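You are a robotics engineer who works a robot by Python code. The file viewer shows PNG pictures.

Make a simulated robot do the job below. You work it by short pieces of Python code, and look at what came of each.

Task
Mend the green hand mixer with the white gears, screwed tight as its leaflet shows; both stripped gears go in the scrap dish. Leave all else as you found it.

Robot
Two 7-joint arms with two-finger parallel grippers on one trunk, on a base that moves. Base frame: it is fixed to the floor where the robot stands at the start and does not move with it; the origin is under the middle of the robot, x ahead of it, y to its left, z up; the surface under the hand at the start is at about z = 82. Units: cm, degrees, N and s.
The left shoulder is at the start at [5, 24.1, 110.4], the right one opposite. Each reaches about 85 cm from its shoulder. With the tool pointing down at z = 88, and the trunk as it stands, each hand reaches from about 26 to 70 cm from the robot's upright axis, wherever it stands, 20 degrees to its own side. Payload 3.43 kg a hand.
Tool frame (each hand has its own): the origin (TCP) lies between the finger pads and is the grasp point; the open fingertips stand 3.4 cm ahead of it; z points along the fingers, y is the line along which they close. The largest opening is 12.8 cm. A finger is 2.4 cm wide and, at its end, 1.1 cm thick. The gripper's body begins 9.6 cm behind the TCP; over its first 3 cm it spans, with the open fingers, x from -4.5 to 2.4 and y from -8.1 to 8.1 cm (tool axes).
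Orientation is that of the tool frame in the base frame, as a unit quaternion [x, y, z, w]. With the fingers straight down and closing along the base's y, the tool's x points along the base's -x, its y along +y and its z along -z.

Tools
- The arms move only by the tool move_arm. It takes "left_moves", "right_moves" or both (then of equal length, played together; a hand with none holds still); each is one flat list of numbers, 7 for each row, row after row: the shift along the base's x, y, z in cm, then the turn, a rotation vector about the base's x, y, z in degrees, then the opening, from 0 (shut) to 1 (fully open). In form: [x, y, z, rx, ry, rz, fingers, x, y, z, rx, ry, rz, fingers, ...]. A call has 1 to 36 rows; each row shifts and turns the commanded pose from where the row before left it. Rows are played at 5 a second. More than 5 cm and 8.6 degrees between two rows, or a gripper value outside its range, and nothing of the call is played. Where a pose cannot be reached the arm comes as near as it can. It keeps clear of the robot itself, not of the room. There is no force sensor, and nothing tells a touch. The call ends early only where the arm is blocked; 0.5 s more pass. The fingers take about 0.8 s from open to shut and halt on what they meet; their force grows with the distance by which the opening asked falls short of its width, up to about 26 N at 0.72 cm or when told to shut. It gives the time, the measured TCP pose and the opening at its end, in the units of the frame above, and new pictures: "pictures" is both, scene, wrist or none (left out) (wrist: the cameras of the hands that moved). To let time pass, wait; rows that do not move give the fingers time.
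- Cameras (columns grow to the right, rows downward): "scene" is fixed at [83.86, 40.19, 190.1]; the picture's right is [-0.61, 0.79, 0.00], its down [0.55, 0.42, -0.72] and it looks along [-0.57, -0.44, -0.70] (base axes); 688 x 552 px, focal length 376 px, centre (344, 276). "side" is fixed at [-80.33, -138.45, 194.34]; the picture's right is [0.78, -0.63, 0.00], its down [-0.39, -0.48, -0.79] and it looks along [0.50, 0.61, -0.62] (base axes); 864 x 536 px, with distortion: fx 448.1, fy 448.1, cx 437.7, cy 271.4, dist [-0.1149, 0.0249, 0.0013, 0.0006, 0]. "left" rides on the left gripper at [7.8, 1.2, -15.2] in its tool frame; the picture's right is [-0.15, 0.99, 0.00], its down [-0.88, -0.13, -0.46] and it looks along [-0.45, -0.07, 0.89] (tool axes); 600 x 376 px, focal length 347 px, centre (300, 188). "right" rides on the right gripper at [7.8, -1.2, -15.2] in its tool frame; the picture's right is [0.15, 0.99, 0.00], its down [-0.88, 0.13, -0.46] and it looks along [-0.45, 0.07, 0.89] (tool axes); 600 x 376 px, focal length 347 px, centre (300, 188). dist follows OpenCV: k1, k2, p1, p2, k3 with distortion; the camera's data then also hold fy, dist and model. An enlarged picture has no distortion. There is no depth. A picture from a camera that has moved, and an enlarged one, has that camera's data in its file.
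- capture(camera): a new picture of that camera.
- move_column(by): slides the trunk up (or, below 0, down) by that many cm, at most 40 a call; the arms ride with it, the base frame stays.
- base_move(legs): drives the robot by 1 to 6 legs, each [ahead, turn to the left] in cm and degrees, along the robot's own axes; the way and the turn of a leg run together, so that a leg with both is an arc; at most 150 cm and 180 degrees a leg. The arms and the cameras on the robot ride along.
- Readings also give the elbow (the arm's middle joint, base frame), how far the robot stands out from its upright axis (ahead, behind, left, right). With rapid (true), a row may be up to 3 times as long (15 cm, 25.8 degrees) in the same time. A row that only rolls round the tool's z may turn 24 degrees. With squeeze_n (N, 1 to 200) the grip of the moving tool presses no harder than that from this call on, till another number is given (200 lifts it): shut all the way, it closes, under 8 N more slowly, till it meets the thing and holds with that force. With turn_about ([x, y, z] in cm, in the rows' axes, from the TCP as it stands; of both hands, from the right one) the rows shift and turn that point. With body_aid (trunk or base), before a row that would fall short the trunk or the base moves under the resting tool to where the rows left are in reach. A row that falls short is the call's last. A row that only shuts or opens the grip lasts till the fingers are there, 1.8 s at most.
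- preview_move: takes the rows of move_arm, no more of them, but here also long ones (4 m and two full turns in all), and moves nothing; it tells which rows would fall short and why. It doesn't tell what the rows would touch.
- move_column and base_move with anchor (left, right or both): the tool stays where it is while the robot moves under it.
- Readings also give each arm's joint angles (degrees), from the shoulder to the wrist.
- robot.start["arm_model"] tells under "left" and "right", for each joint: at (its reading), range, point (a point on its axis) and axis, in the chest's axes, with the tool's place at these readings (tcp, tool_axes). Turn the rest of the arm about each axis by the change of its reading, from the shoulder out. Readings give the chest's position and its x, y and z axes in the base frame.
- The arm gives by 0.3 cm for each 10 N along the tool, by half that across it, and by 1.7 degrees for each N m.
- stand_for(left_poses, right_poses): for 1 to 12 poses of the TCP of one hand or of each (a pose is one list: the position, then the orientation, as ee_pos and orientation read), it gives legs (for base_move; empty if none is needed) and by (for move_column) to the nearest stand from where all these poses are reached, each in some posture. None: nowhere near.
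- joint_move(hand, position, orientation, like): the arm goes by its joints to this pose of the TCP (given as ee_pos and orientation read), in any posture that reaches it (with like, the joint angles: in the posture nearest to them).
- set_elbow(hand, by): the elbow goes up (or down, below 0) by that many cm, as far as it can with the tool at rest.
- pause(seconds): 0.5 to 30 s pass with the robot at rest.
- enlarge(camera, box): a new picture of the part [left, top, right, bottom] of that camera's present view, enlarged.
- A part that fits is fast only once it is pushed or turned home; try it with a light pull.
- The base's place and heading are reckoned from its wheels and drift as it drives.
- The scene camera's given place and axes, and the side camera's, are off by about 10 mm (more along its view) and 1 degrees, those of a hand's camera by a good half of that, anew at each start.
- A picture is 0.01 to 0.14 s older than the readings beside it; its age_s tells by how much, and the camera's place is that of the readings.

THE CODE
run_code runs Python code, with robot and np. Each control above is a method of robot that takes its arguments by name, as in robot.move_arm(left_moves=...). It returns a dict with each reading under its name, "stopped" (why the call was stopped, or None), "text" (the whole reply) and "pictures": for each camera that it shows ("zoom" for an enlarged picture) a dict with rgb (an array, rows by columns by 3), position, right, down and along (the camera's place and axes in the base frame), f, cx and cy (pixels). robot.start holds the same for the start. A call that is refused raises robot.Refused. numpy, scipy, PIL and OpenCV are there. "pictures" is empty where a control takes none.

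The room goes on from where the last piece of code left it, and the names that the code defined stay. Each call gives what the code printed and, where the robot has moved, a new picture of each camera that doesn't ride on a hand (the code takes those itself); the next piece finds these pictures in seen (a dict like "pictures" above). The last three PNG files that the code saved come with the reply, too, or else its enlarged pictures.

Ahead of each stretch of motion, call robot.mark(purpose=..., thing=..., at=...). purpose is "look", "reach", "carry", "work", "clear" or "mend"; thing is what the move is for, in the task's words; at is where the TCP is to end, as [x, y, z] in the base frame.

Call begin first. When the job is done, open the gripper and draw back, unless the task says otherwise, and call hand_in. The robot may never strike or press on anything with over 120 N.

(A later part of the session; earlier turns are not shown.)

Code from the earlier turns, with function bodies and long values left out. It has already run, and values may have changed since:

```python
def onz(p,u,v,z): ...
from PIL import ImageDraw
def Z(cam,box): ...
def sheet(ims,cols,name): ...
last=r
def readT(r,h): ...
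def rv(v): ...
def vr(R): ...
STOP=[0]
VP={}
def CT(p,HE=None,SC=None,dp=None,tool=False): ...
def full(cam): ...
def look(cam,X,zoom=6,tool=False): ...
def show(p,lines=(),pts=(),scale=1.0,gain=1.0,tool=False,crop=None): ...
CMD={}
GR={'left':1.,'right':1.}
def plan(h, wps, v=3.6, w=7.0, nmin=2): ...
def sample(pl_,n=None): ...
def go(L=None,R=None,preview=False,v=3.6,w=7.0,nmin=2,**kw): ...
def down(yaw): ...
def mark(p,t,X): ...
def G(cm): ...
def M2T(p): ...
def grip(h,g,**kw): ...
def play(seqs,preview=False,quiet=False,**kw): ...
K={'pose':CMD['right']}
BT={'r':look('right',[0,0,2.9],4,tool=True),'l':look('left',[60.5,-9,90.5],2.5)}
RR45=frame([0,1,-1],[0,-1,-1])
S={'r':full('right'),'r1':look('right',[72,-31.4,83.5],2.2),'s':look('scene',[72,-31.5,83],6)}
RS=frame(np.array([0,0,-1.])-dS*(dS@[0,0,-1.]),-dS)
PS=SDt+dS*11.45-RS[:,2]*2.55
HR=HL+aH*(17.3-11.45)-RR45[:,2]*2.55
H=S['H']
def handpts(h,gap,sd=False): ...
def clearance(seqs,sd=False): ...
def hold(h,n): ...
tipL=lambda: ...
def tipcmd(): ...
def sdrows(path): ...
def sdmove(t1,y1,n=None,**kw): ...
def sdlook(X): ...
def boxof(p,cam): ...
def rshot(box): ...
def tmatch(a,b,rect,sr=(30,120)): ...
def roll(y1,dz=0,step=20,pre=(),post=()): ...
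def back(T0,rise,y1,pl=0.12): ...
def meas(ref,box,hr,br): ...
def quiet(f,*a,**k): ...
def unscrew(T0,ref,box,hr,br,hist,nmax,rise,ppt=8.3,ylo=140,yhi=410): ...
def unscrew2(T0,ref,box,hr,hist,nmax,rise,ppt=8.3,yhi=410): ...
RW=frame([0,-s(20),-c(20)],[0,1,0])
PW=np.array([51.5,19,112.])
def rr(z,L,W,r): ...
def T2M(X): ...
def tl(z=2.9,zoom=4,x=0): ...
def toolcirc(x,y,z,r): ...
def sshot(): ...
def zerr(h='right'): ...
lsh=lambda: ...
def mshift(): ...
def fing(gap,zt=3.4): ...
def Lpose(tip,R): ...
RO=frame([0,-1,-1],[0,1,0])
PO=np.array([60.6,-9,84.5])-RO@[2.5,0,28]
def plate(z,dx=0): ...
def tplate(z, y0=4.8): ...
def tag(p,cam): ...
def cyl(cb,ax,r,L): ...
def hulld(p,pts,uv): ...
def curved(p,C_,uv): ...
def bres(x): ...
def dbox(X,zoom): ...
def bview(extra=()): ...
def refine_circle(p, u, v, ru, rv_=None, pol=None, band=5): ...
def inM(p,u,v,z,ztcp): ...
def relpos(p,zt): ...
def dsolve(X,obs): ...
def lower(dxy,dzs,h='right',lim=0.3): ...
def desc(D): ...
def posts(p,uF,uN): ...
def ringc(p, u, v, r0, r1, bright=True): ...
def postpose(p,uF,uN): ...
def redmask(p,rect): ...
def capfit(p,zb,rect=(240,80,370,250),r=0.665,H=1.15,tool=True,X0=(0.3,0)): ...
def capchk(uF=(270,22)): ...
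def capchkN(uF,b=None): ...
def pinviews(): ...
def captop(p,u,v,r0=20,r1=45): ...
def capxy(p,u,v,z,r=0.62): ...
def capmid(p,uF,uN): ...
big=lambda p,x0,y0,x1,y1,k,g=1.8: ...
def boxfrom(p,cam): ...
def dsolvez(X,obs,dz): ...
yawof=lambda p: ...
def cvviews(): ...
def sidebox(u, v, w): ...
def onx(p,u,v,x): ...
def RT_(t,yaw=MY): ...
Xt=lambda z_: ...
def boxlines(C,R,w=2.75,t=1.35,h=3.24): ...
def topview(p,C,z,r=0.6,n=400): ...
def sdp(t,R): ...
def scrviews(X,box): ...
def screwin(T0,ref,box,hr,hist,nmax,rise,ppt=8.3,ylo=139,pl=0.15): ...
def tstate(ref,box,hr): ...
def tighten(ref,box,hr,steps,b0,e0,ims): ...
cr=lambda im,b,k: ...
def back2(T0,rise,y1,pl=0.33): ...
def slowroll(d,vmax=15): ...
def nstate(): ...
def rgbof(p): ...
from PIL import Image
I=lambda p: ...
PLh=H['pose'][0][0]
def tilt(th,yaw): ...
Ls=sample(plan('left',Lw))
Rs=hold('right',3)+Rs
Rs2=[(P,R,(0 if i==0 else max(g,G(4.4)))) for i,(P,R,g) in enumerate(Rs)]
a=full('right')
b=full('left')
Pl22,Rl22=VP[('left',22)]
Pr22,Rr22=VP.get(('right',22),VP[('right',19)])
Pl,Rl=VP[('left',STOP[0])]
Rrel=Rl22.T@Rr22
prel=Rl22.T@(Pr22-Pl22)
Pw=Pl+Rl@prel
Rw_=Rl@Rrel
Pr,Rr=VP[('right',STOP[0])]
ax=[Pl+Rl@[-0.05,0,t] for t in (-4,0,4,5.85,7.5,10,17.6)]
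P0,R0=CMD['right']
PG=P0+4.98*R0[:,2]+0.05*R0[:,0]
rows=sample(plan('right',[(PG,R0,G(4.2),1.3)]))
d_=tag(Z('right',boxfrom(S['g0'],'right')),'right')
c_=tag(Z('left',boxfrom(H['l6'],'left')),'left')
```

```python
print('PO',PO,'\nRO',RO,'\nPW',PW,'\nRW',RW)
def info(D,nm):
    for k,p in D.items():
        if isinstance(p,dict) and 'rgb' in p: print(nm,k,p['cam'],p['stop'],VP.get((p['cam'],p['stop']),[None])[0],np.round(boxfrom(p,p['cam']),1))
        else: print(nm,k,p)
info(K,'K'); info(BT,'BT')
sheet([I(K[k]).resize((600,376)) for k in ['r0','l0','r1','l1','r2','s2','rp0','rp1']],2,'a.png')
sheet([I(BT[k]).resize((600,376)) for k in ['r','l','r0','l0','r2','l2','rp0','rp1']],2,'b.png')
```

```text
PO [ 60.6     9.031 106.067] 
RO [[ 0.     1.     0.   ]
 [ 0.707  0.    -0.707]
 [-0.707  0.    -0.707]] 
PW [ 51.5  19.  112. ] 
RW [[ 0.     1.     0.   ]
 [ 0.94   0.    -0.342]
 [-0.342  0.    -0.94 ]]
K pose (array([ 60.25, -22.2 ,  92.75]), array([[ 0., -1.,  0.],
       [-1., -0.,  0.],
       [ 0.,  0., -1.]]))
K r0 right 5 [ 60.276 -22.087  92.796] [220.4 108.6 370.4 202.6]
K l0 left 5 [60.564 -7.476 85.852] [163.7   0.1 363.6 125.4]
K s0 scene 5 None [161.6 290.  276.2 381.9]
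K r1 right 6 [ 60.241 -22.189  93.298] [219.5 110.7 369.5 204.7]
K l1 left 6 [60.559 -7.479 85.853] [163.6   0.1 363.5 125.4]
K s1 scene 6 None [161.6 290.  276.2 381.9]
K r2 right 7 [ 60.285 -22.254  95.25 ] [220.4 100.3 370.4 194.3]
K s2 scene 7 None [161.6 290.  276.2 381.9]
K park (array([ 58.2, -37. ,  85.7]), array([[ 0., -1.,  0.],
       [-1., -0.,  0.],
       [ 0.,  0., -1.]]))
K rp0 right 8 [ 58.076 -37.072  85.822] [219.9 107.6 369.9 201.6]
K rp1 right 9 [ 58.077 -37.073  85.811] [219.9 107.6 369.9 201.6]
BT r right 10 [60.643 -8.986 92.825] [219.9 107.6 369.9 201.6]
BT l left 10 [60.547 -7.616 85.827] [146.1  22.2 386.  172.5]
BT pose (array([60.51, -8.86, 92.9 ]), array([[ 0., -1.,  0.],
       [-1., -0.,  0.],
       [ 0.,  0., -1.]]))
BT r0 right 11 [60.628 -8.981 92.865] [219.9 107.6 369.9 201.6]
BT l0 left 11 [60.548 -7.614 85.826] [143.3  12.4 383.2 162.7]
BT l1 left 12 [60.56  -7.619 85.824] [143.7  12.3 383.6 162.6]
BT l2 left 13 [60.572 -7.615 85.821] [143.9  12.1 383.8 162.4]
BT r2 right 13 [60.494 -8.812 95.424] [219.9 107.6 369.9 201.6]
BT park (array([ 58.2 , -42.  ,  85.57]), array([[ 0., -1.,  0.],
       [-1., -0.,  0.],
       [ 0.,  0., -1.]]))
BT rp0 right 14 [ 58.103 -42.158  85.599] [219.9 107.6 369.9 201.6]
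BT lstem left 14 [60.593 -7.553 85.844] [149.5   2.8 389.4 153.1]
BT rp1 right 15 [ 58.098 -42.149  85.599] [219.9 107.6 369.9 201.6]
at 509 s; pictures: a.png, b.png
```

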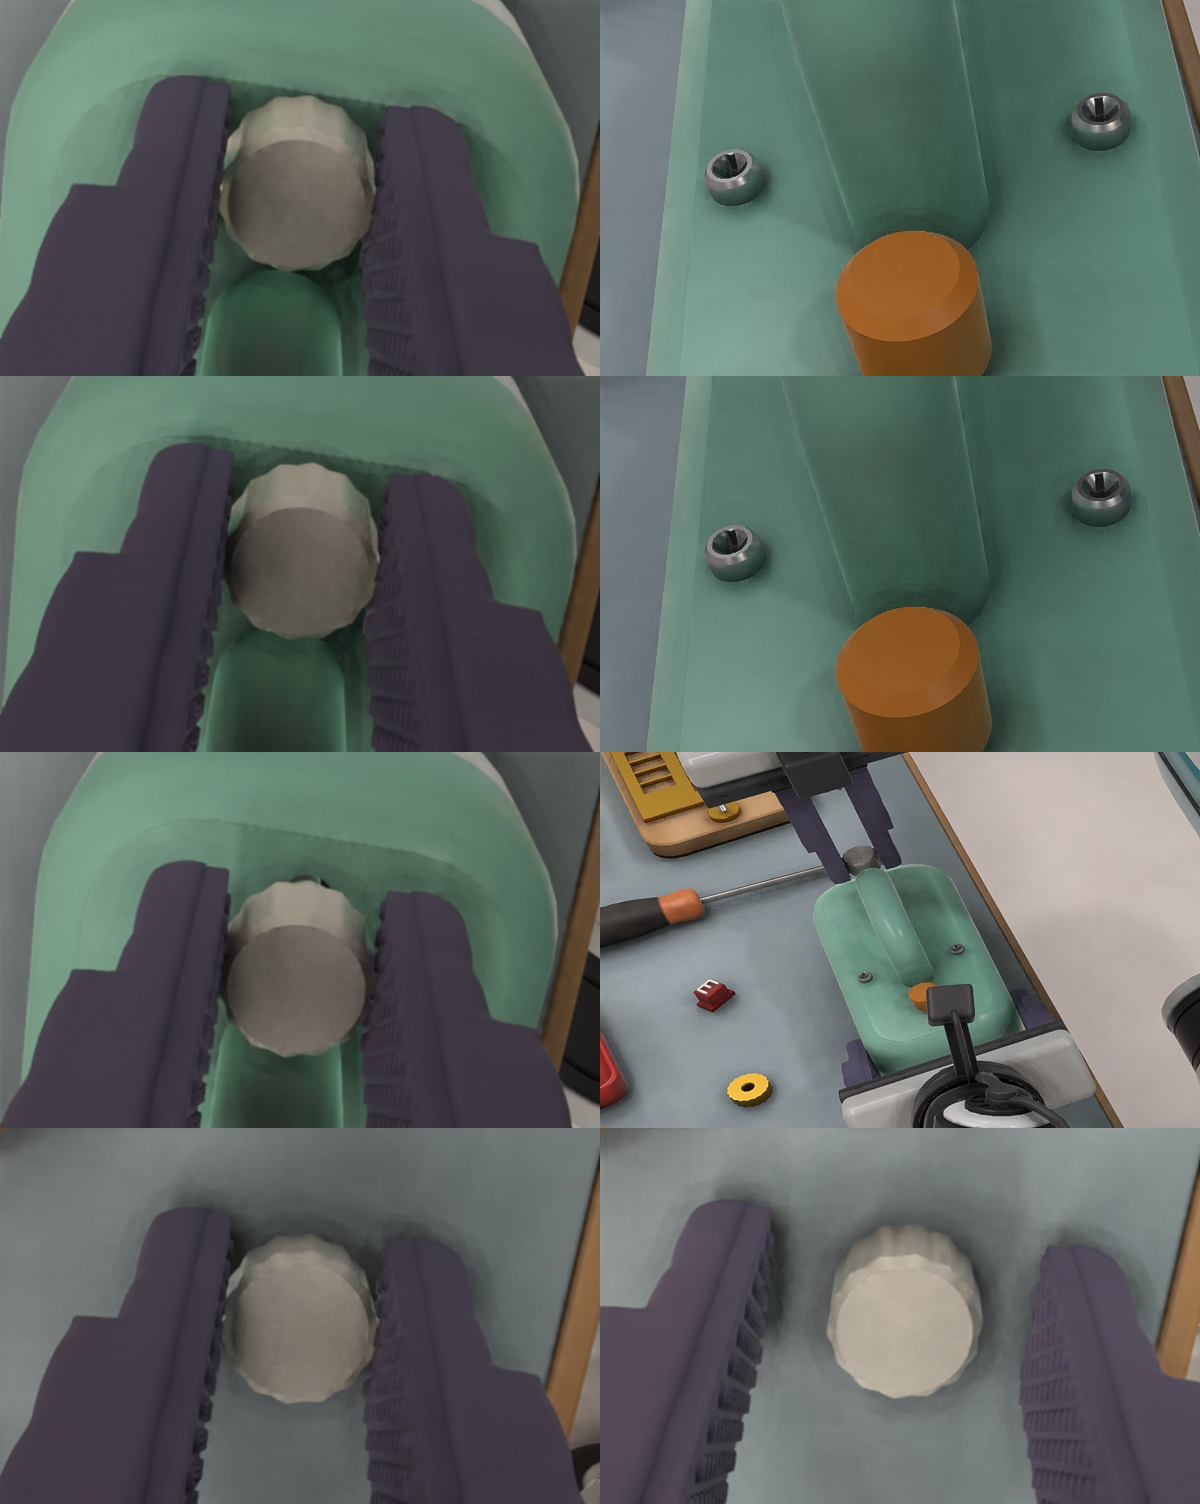

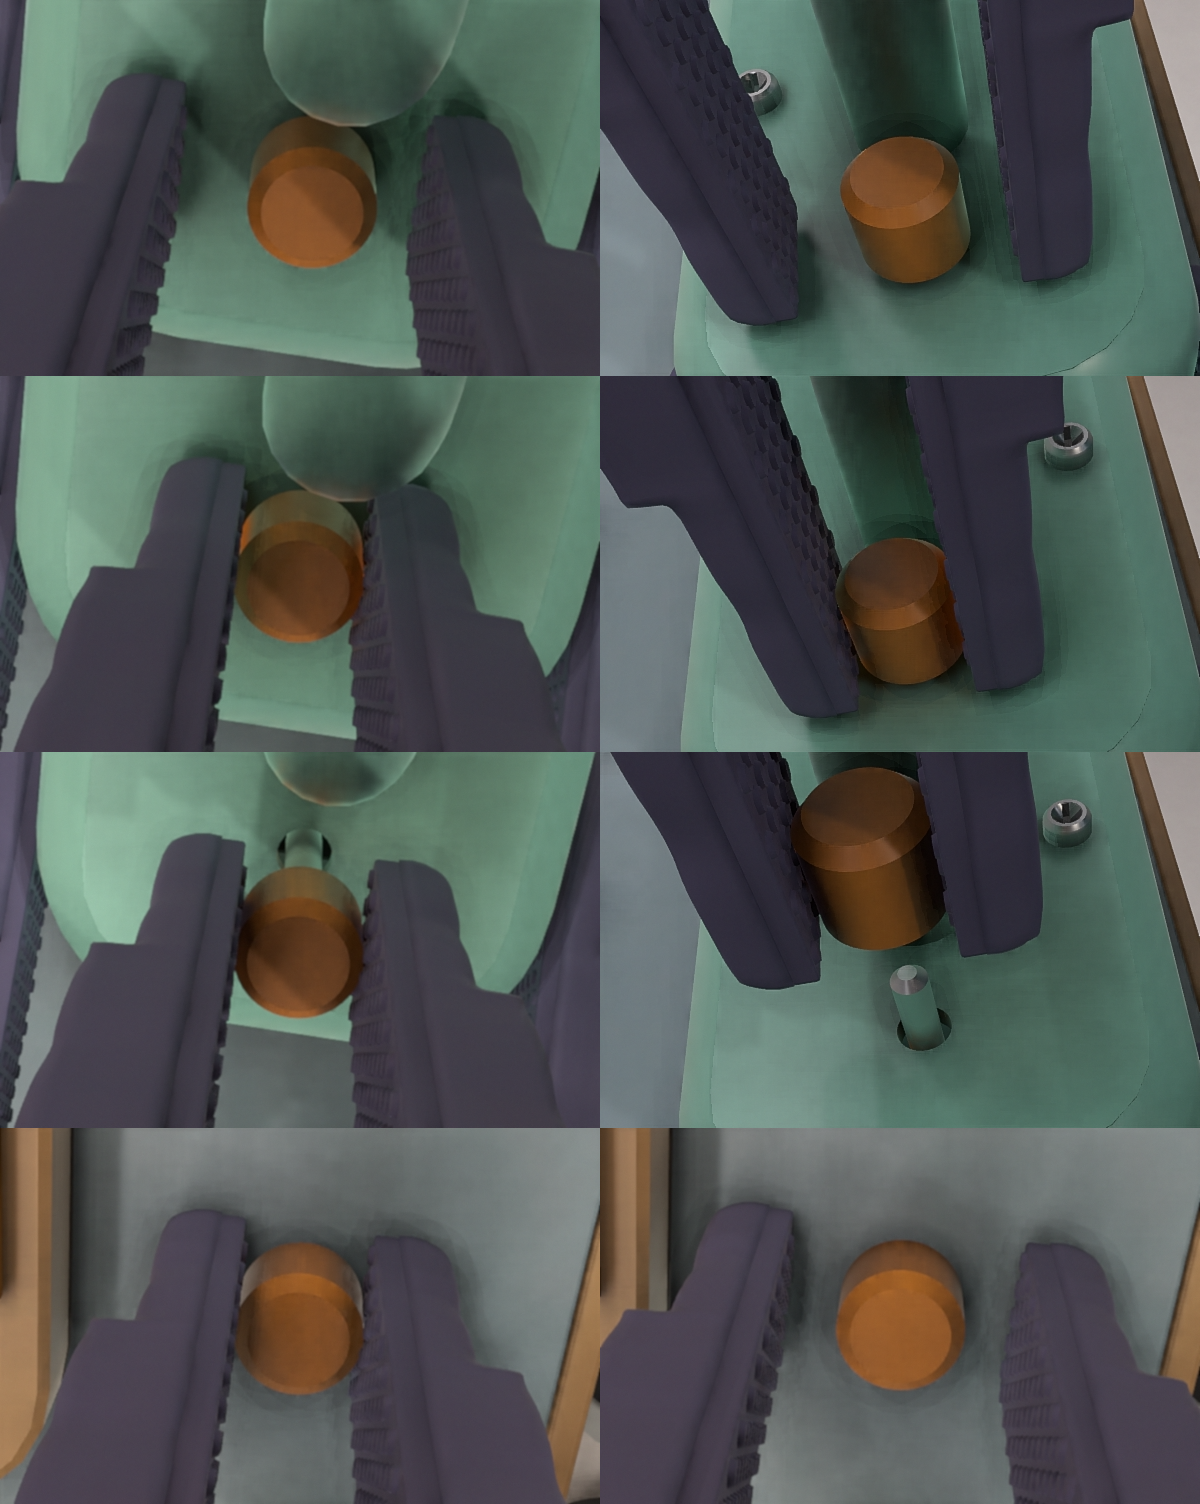

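```python
Pl0,Rl0=CMD['left']; Pr0,Rr0=CMD['right']
PW2=np.array([60.7,10.0,108.5]); RW2=tilt(62,270)
Ls=[(Pl0,Rl0,G(6.5))]*2
GR_save=GR['left']; GR['left']=G(6.5)
Ls+=sample(plan('left',[(Pl0+[0,4.5,1.0],Rl0,G(7.5),1.8),(PW2,RW2,1.0)])); GR['left']=GR_save
Rm=rv(vr(RS@Rr0.T)*0.6)@Rr0
Rs=hold('right',6)+sample(plan('right',[([68.5,-27.5,100.5],Rm,0),(PS+[0,0,6.0],RS,0),(PS+[0,0,1.2],RS,0,1.8)]))
SDP=np.array([[x,0,2.5] for x in np.arange(-9.5,11.8,1.0)])
print(len(Ls),len(Rs),clearance({'left':Ls,'right':Rs}))
print(np.array([np.r_[P+R@SDP[-1],P+R@SDP[0],P] for P,R,g in Rs]).round(1))
play({'left':Ls,'right':Rs},preview=True)
```

```text
10 26 [ 1.6  1.6  2.   3.2  5.   7.5 11.3 16.7 21.8 24.2 25.4 26.6 27.9 29.3 29.8 29.8 29.9 30.2 30.9 31.8 31.9 31.9 32.  32.2 32.4 32.4]
[[ 60.6 -22.7  99.1  60.6  -7.9 113.9  60.6 -16.3 109. ]
 [ 60.6 -22.7  99.1  60.6  -7.9 113.9  60.6 -16.3 109. ]
 [ 60.6 -22.7  99.1  60.6  -7.9 113.9  60.6 -16.3 109. ]
 [ 60.6 -22.7  99.1  60.6  -7.9 113.9  60.6 -16.3 109. ]
 [ 60.6 -22.7  99.1  60.6  -7.9 113.9  60.6 -16.3 109. ]
 [ 60.6 -22.7  99.1  60.6  -7.9 113.9  60.6 -16.3 109. ]
 [ 60.6 -23.2  99.   61.1  -8.2 113.7  60.9 -16.7 108.8]
 [ 60.6 -24.5  98.7  62.6  -9.2 112.9  61.6 -17.9 108.3]
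 [ 60.5 -26.2  98.2  64.6 -10.7 111.8  62.6 -19.3 107.6]
 [ 60.5 -27.7  97.8  66.6 -12.2 110.6  63.5 -20.7 106.7]
 [ 60.3 -29.   97.3  68.5 -13.7 109.2  64.4 -22.  105.8]
 [ 60.2 -30.   96.7  70.3 -15.3 107.8  65.3 -23.3 104.9]
 [ 60.1 -31.   96.2  72.  -16.9 106.3  66.2 -24.4 103.9]
 [ 60.  -31.7  95.6  73.6 -18.5 104.7  67.  -25.5 102.8]
 [ 59.9 -32.2  95.   75.1 -20.2 103.1  67.7 -26.5 101.7]
 [ 59.9 -32.6  94.4  76.5 -21.8 101.5  68.5 -27.4 100.6]
 [ 59.8 -32.7  93.7  77.8 -23.6  99.7  69.2 -28.4  99.4]
 [ 59.9 -32.7  93.   79.2 -25.7  97.7  70.  -29.3  98. ]
 [ 60.1 -32.4  92.2  80.3 -27.9  95.6  70.8 -30.2  96.6]
 [ 60.4 -32.1  91.3  81.1 -29.8  93.6  71.5 -31.   95. ]
 [ 60.7 -31.8  90.1  81.6 -31.2  91.7  72.  -31.5  93.5]
 [ 60.9 -31.7  88.7  81.8 -31.8  90.   72.2 -31.7  91.9]
 [ 60.9 -31.7  87.1  81.8 -31.8  88.4  72.2 -31.7  90.3]
 [ 60.9 -31.7  85.4  81.8 -31.8  86.8  72.2 -31.7  88.7]
 [ 60.9 -31.7  84.2  81.8 -31.8  85.5  72.2 -31.7  87.4]
 [ 60.9 -31.7  83.7  81.8 -31.8  85.1  72.2 -31.7  87. ]]
26 rows: every row is in reach
at 509 s; pictures: scene, side
```

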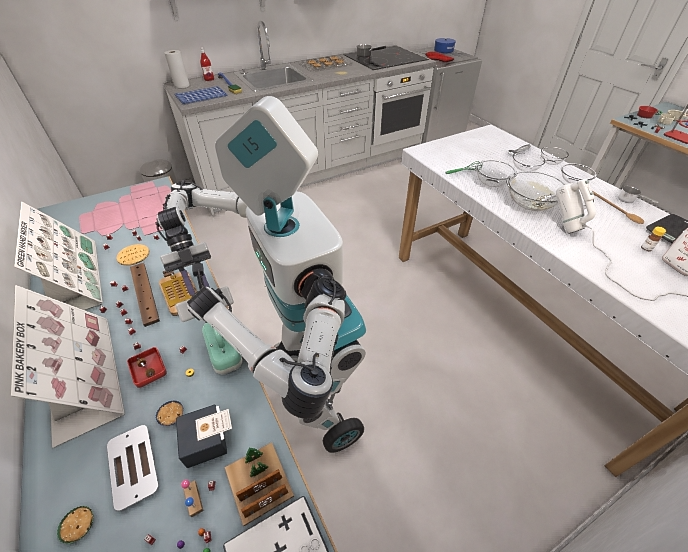

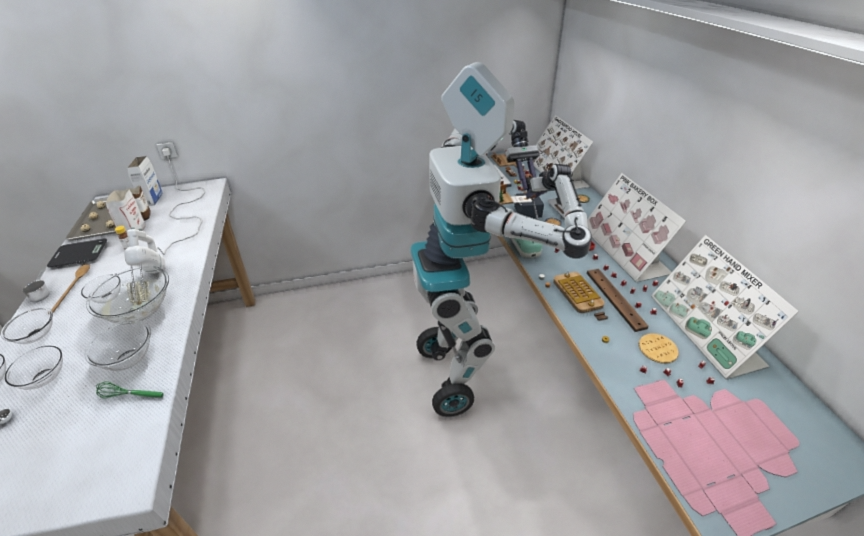

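```python
mark('carry','screwdriver',PS)
r=play({'left':Ls,'right':Rs})
d_=tag(Z('right',boxfrom(S['g0'],'right')),'right'); s_=tag(Z('scene',boxfrom(S['s'],'scene')),'scene'); a=full('right'); b=full('left')
sheet([I(S['g0']),I(d_),I(s_).resize((600,481)),I(b)],2,'a.png')
```

```text
left n 26 t 515.3 pos [ 60.632   9.803 108.98 ] err [-0.068 -0.197  0.48 ] [ 0.038 -0.306  0.292] gap 12.81 q [101, 96, -93, 116, -29, 74, -72]
right n 26 t 515.3 pos [ 72.309 -31.73   87.09 ] err [ 0.126 -0.002  0.132] [ 0.194  0.075 -0.035] gap 2.62 q [85, 38, -94, 103, 82, -82, 65]
at 515 s; pictures: scene, side, a.png
```

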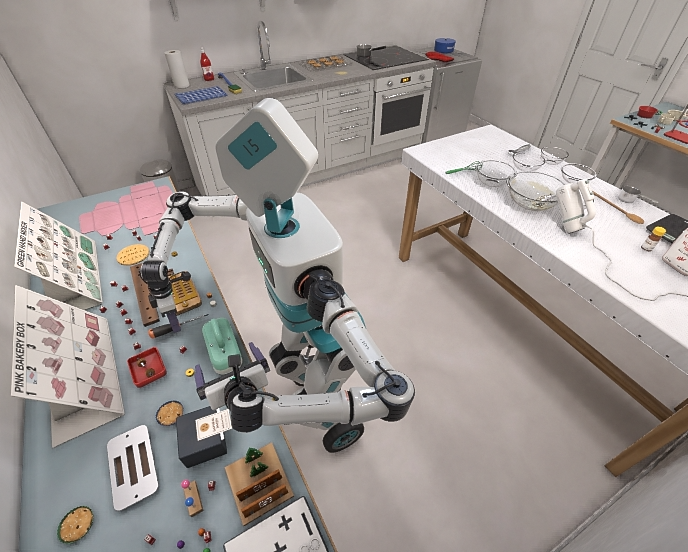

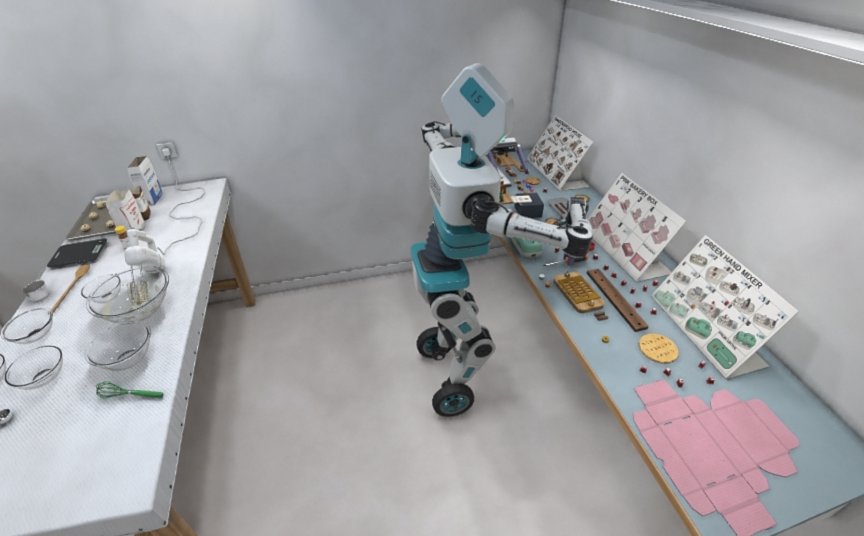

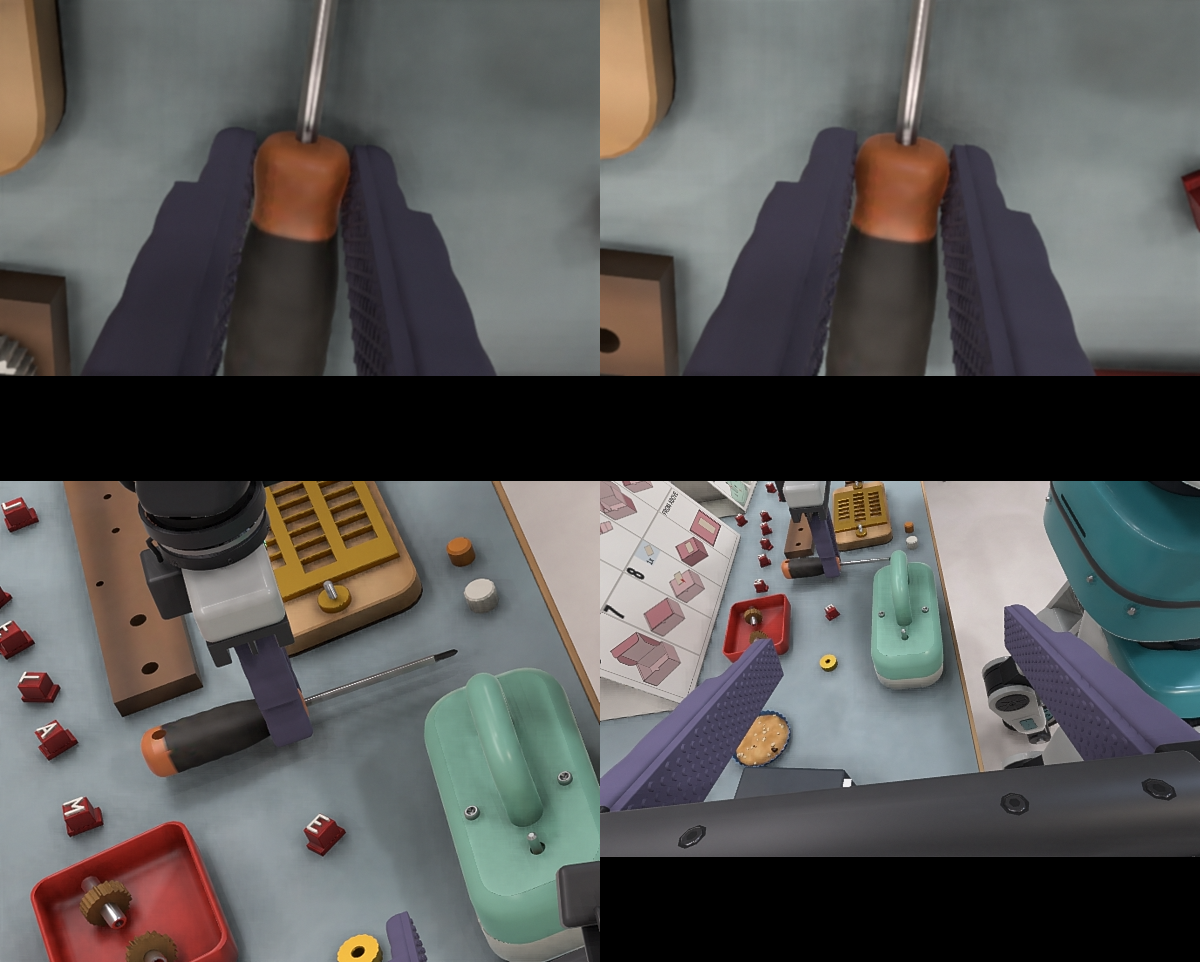

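```python
P0,R0=CMD['right']
PD=P0+[0,0,-1.33]
play({'right':[(P0+[0,0,-0.5],R0,0),(P0+[0,0,-1.05],R0,0),(PD,R0,0),(PD,R0,0),(PD,R0,G(4.4))]})
d_=tag(Z('right',boxfrom(S['g0'],'right')),'right')
RK=down(270); PKg=K['park'][0]+[0,0,0.3]
mark('reach','white knob',PKg)
wp=[(PD+[0,0,3.5],R0,G(4.4),1.6),([69.5,-32.5,93.5],down(200),G(4.2)),([60.5,-36.3,92.8],down(255),G(3.8)),(PKg+[0,0,3.6],RK,G(3.8)),(PKg+[0,0,1.6],RK,G(3.8),1.5)]
rows=sample(plan('right',wp)); print(np.array([P for P,R,g in rows]).round(1))
play({'right':rows})
e_=tag(Z('right',boxfrom(K['rp1'],'right')),'right'); s_=tag(Z('scene',boxfrom(S['s'],'scene')),'scene')
sheet([I(d_),I(e_),I(S['s']).resize((600,481)),I(s_).resize((600,481))],2,'a.png')
```

```text
right n 5 t 516.8 pos [ 72.304 -31.546  85.66 ] err [0.12  0.182 0.032] [ 0.17   0.187 -0.036] gap 4.39 q [84, 38, -95, 103, 80, -81, 64]
[[ 72.2 -31.7  86. ]
 [ 72.2 -31.7  87.1]
 [ 72.2 -31.7  88.6]
 [ 72.  -31.8  90.1]
 [ 71.2 -32.   91.9]
 [ 70.1 -32.3  93.2]
 [ 69.1 -32.6  93.5]
 [ 68.2 -33.   93.5]
 [ 67.2 -33.4  93.5]
 [ 66.1 -33.9  93.4]
 [ 65.  -34.4  93.3]
 [ 63.9 -34.9  93.3]
 [ 62.8 -35.4  93.1]
 [ 61.7 -35.8  93. ]
 [ 60.7 -36.2  92.8]
 [ 59.5 -36.6  92.1]
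 [ 58.4 -36.9  90.5]
 [ 58.2 -37.   89. ]
 [ 58.2 -37.   87.9]
 [ 58.2 -37.   87.6]]
right n 20 t 521.2 pos [ 58.248 -36.738  87.63 ] err [0.048 0.262 0.03 ] [ 0.221  0.13  -0.299] gap 3.8 q [84, 58, -95, 133, 81, -85, -16]
at 521 s; pictures: scene, side, a.png
```

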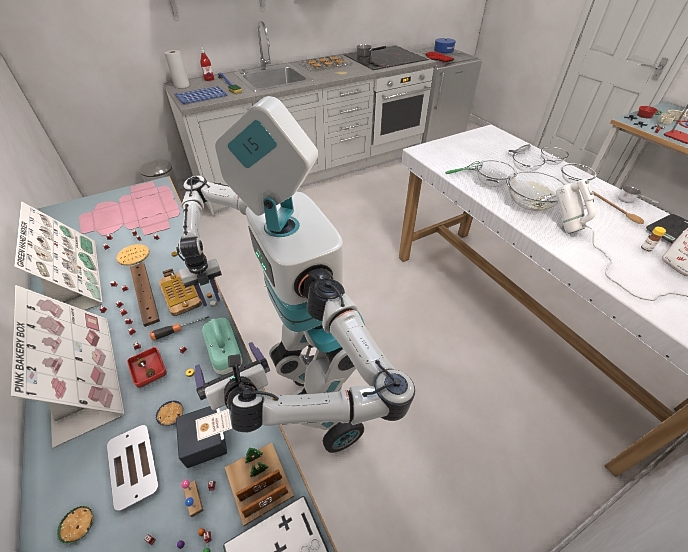

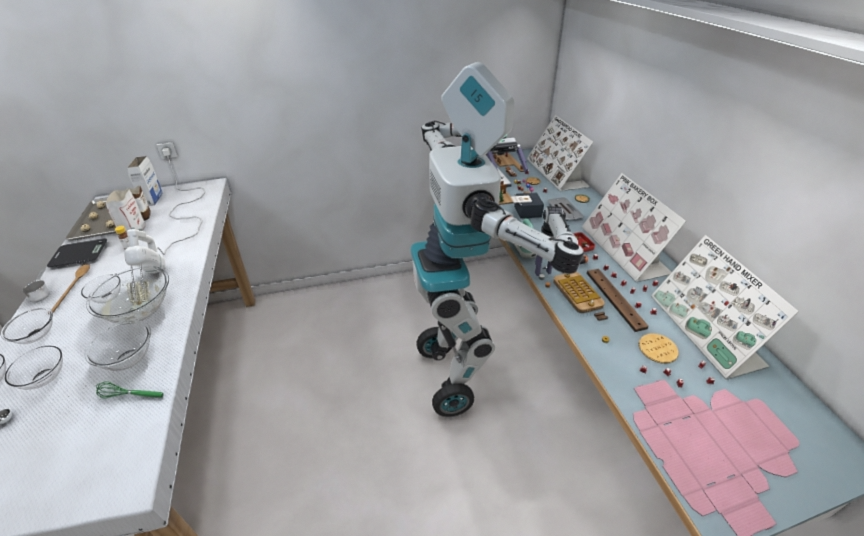

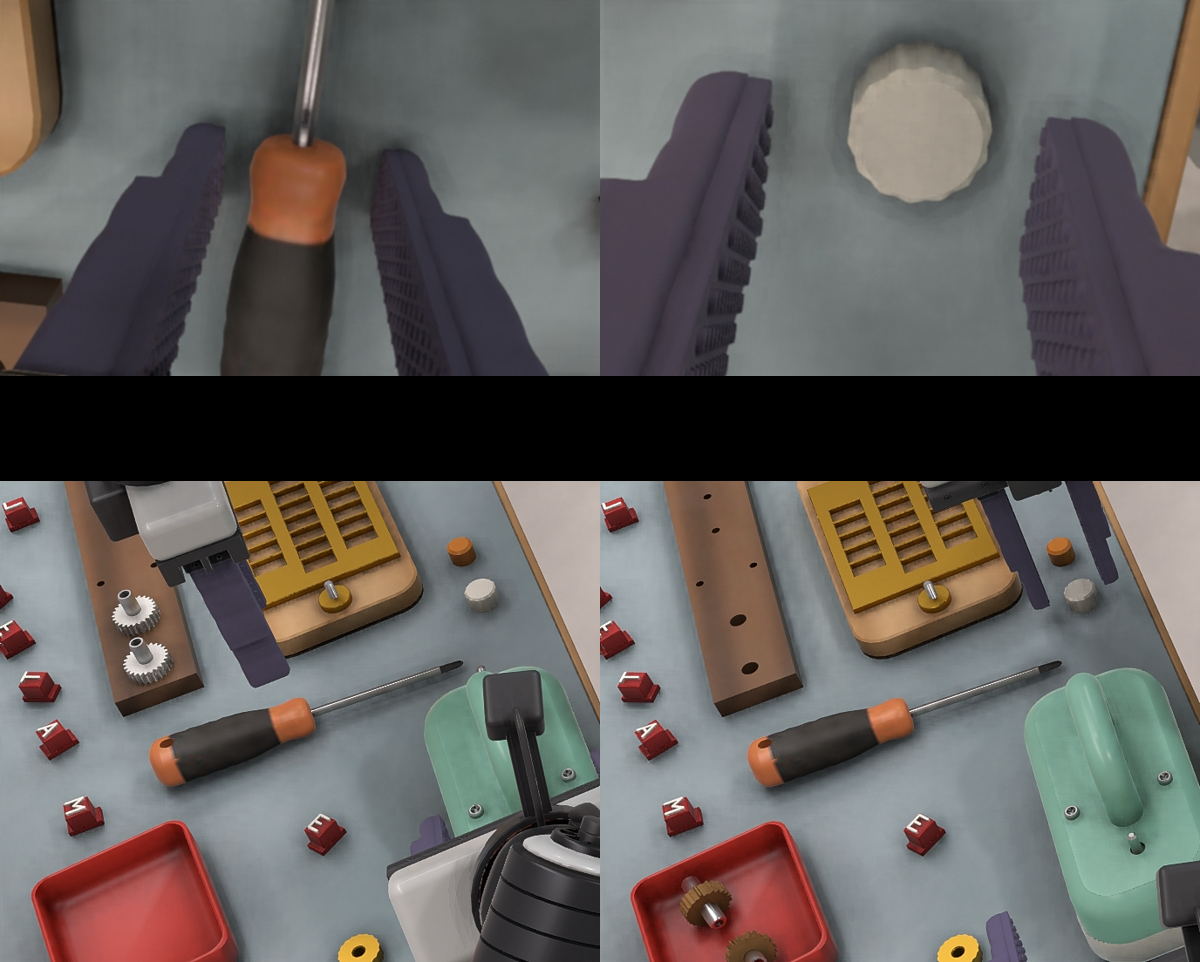

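```python
def enl(p,box,k=3):
    x0,y0,x1,y1=box; im=I(p).crop(box).resize(((x1-x0)*k,(y1-y0)*k),Image.BICUBIC); d=ImageDraw.Draw(im,'RGBA')
    for u in range((x0+19)//20*20,x1,20): d.line([((u-x0+.5)*k,0),((u-x0+.5)*k,8)],fill='yellow'); d.text(((u-x0)*k,9),str(u),fill='yellow')
    for v in range((y0+19)//20*20,y1,20): d.line([(0,(v-y0+.5)*k),(8,(v-y0+.5)*k)],fill='yellow'); d.text((9,(v-y0)*k-4),str(v),fill='yellow')
    return im
sheet([enl(K['rp1'],(205,85,405,285)),enl(e_,(220,25,420,225)),enl(K['r0'],(200,85,400,285)),enl(K['r2'],(200,115,400,315))],2,'a.png')
for nm,p,u,v in (('rp1',K['rp1'],304,205),('now',e_,318,135)):
    for z in (83.3,83.5): print(nm,z,onz(CT(p),u,v,z),onz(CT(p),u-68,v-7,z)-onz(CT(p),u+68,v+7,z))
print(VP[('right',STOP[0])][0],CMD['right'][0])
```

```text
rp1 83.3 [ 58.002 -36.989  83.3  ] [1.909 0.056 0.   ]
rp1 83.5 [ 58.012 -37.07   83.5  ] [1.888 0.056 0.   ]
now 83.3 [ 58.121 -37.105  83.3  ] [2.055 0.055 0.   ]
now 83.5 [ 58.132 -37.176  83.5  ] [2.035 0.055 0.   ]
[ 58.349 -36.811  87.664] [ 58.2 -37.   87.6]
at 521 s; pictures: a.png
```

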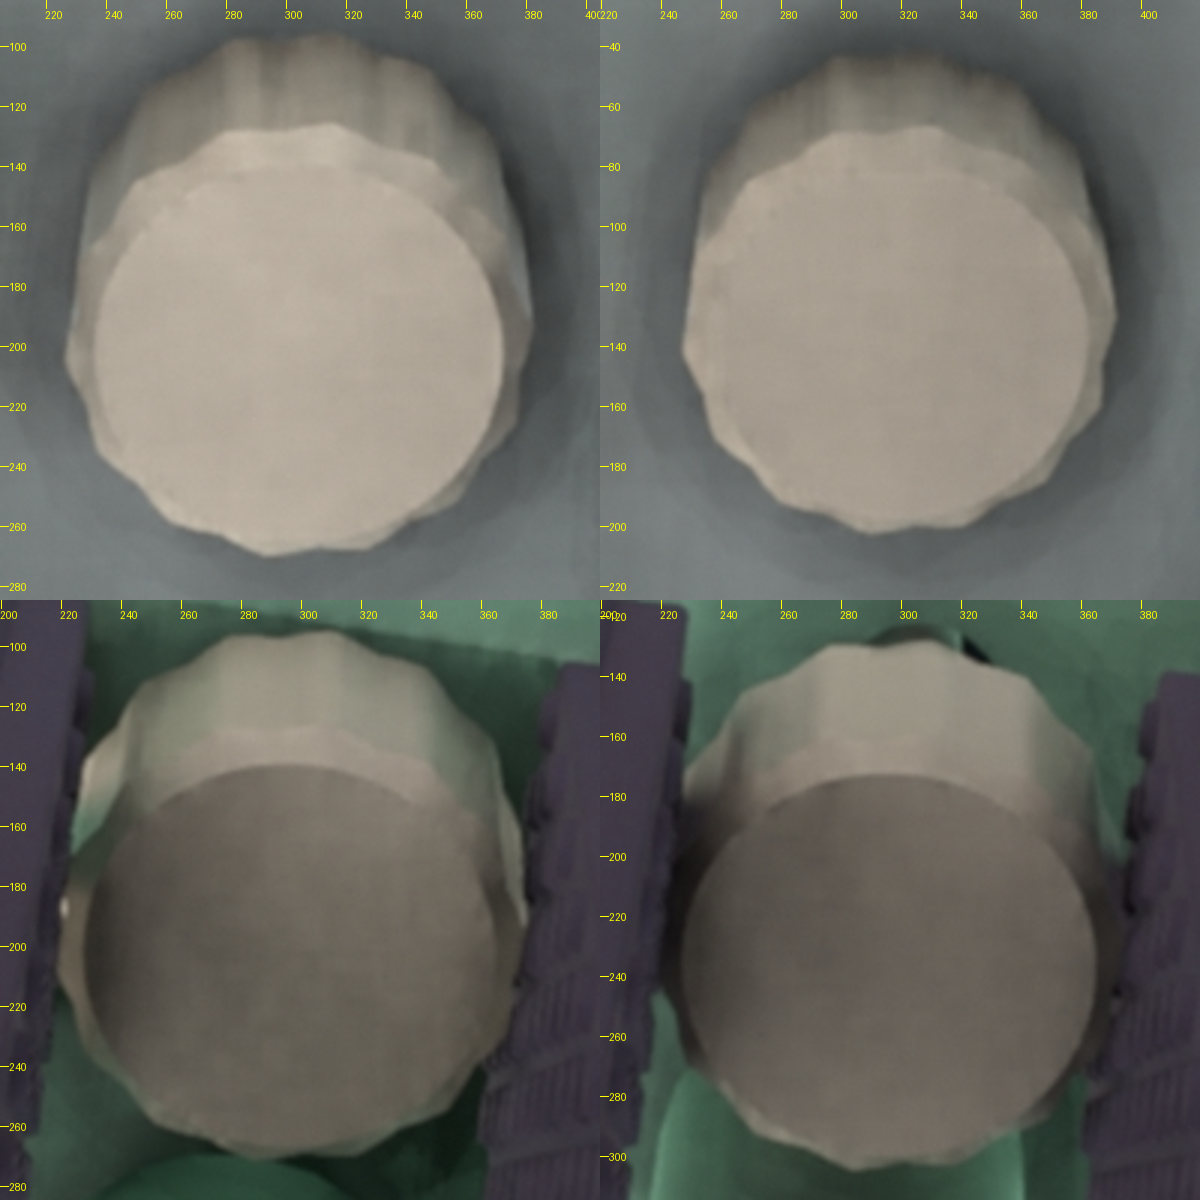

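```python
P0,R0=CMD['right']; PG=P0+[-0.2,-0.33,-1.52]
play({'right':[(P0+[-0.12,-0.2,-0.5],R0,G(3.6)),(P0+[-0.2,-0.33,-1.15],R0,G(3.4)),(PG,R0,G(3.2)),(PG,R0,G(3.2))]})
e_=tag(Z('right',boxfrom(K['rp1'],'right')),'right')
sheet([I(K['rp1']),I(e_)],2,'a.png')
```

```text
right n 4 t 522.1 pos [ 57.975 -37.057  86.1  ] err [-0.025  0.273  0.02 ] [ 0.13  -0.221 -0.237] gap 3.21 q [82, 58, -96, 133, 78, -83, -16]
at 522 s; pictures: scene, side, a.png
```

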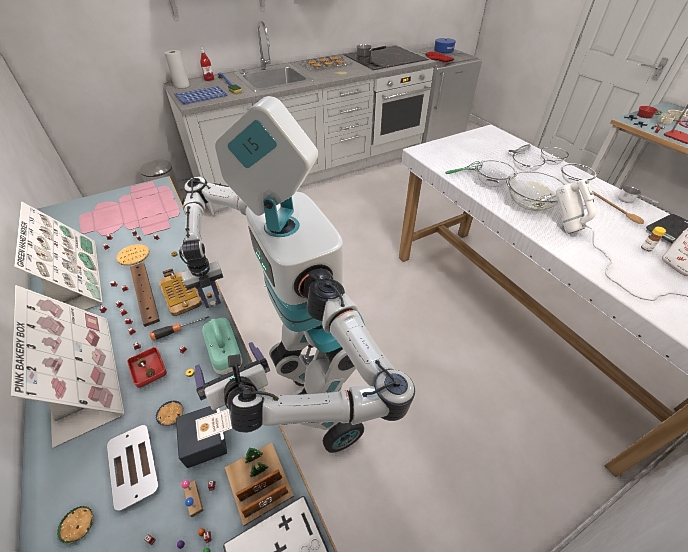

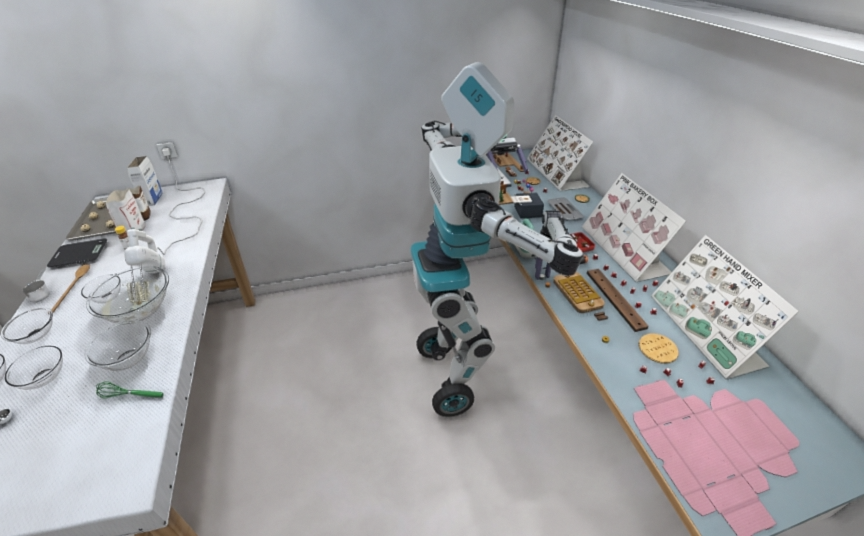

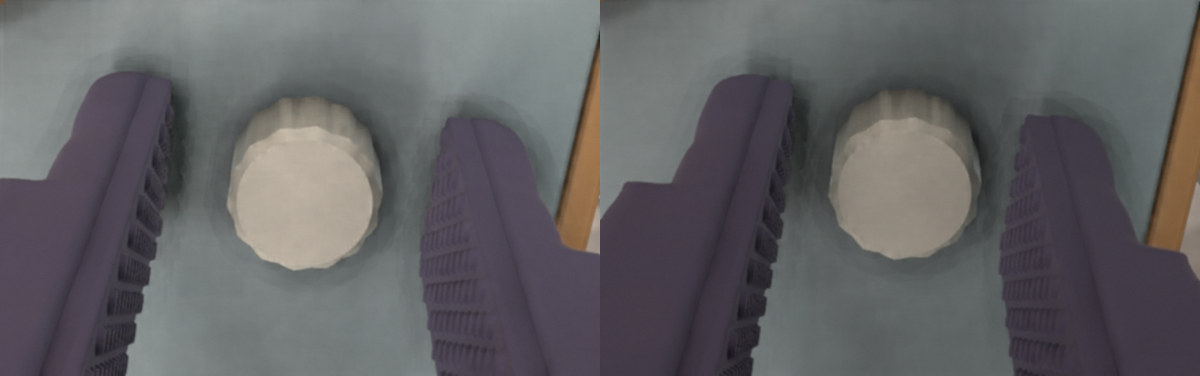

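```python
grip('right',0)
K['g']=tag(Z('right',boxfrom(K['rp1'],'right')),'right'); K['gP']=VP[('right',STOP[0])]
P0,R0=CMD['right']; PH=np.array([60.2,-22.35,98.3])
mark('carry','white knob',[60.25,-22.2,93.1])
go(R=[(P0+[0,0.2,2.5],R0,0,1.5),([59.3,-30,96.5],R0,0),(PH,R0,0,2.6)])
K['h']=tag(Z('right',[220,75,370,169]),'right'); K['h2']=tag(Z('right',boxfrom(K['rp1'],'right')),'right'); sd_=look('side',[60.3,-22.1,91.5],6)
sheet([I(K['g']),I(K['h2']),show(K['h'],pts=[[60.27,-22.11,90.07],[60.27,-22.11,89.07]]),I(sd_).resize((600,372))],2,'a.png')
```

```text
right n 1 t 522.9 pos [ 57.966 -37.061  86.1  ] err [-0.034  0.269  0.02 ] [ 0.13  -0.221 -0.237] gap 2.13 q [82, 58, -96, 133, 78, -83, -16]
right n 9 t 525.1 pos [ 60.202 -22.126  98.43 ] err [0.002 0.224 0.13 ] [ 0.158  0.034 -0.14 ] gap 2.13 q [97, 27, -86, 119, 100, -94, 1]
at 525 s; pictures: scene, side, a.png
```

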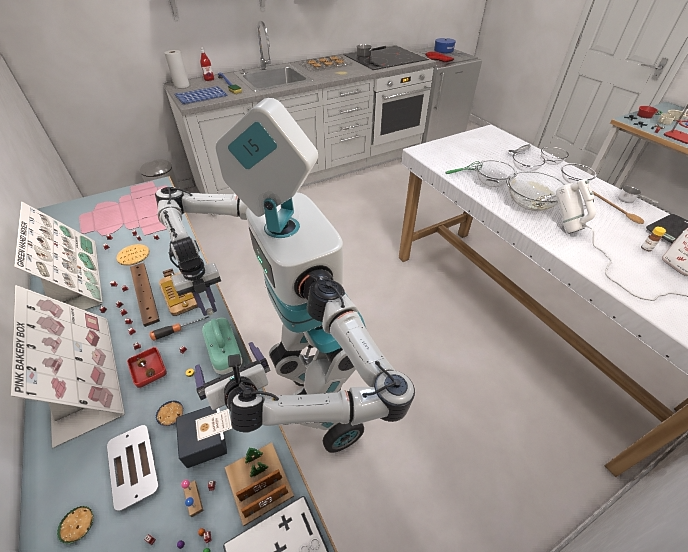

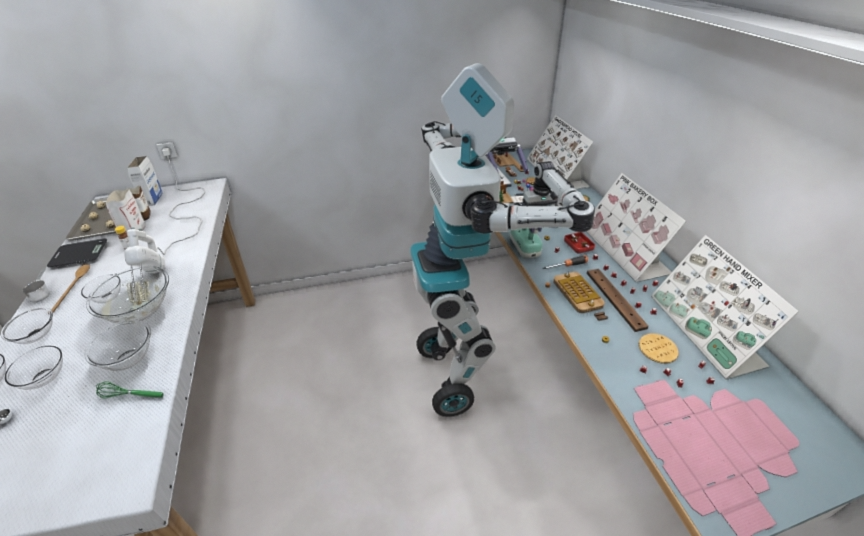

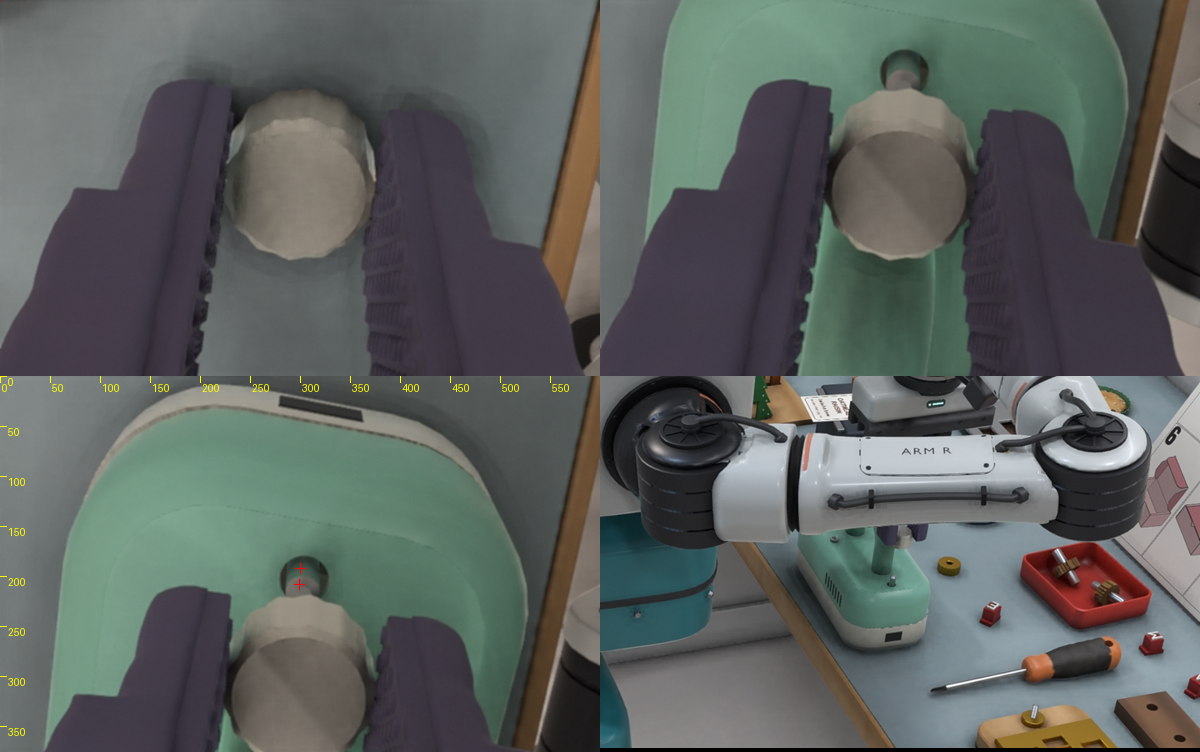

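```python
K['h6']=tag(Z('right',[245,102,345,164.67]),'right')
im=enl(K['h6'],(240,90,370,210),8)
K['k6']=tag(Z('right',[245,122,345,184.67]),'right')
sheet([im,enl(K['k6'],(160,25,440,305),3)],2,'a.png')
print(VP[('right',STOP[0])])
```

```text
(array([ 60.237, -22.201,  98.403]), array([[-0.002, -1.   , -0.001],
       [-1.   ,  0.002,  0.002],
       [-0.002,  0.001, -1.   ]]))
at 525 s; pictures: none, as the robot has not moved
```

```python
import os
print(os.getcwd(), im.size)
enl(K['h6'],(240,90,370,210),6).save('k1.png'); enl(K['k6'],(160,25,440,305),3).save('k2.png')
```

```text
/workdir/runs/start0 (1040, 960)
at 525 s; pictures: k1.png, k2.png
```

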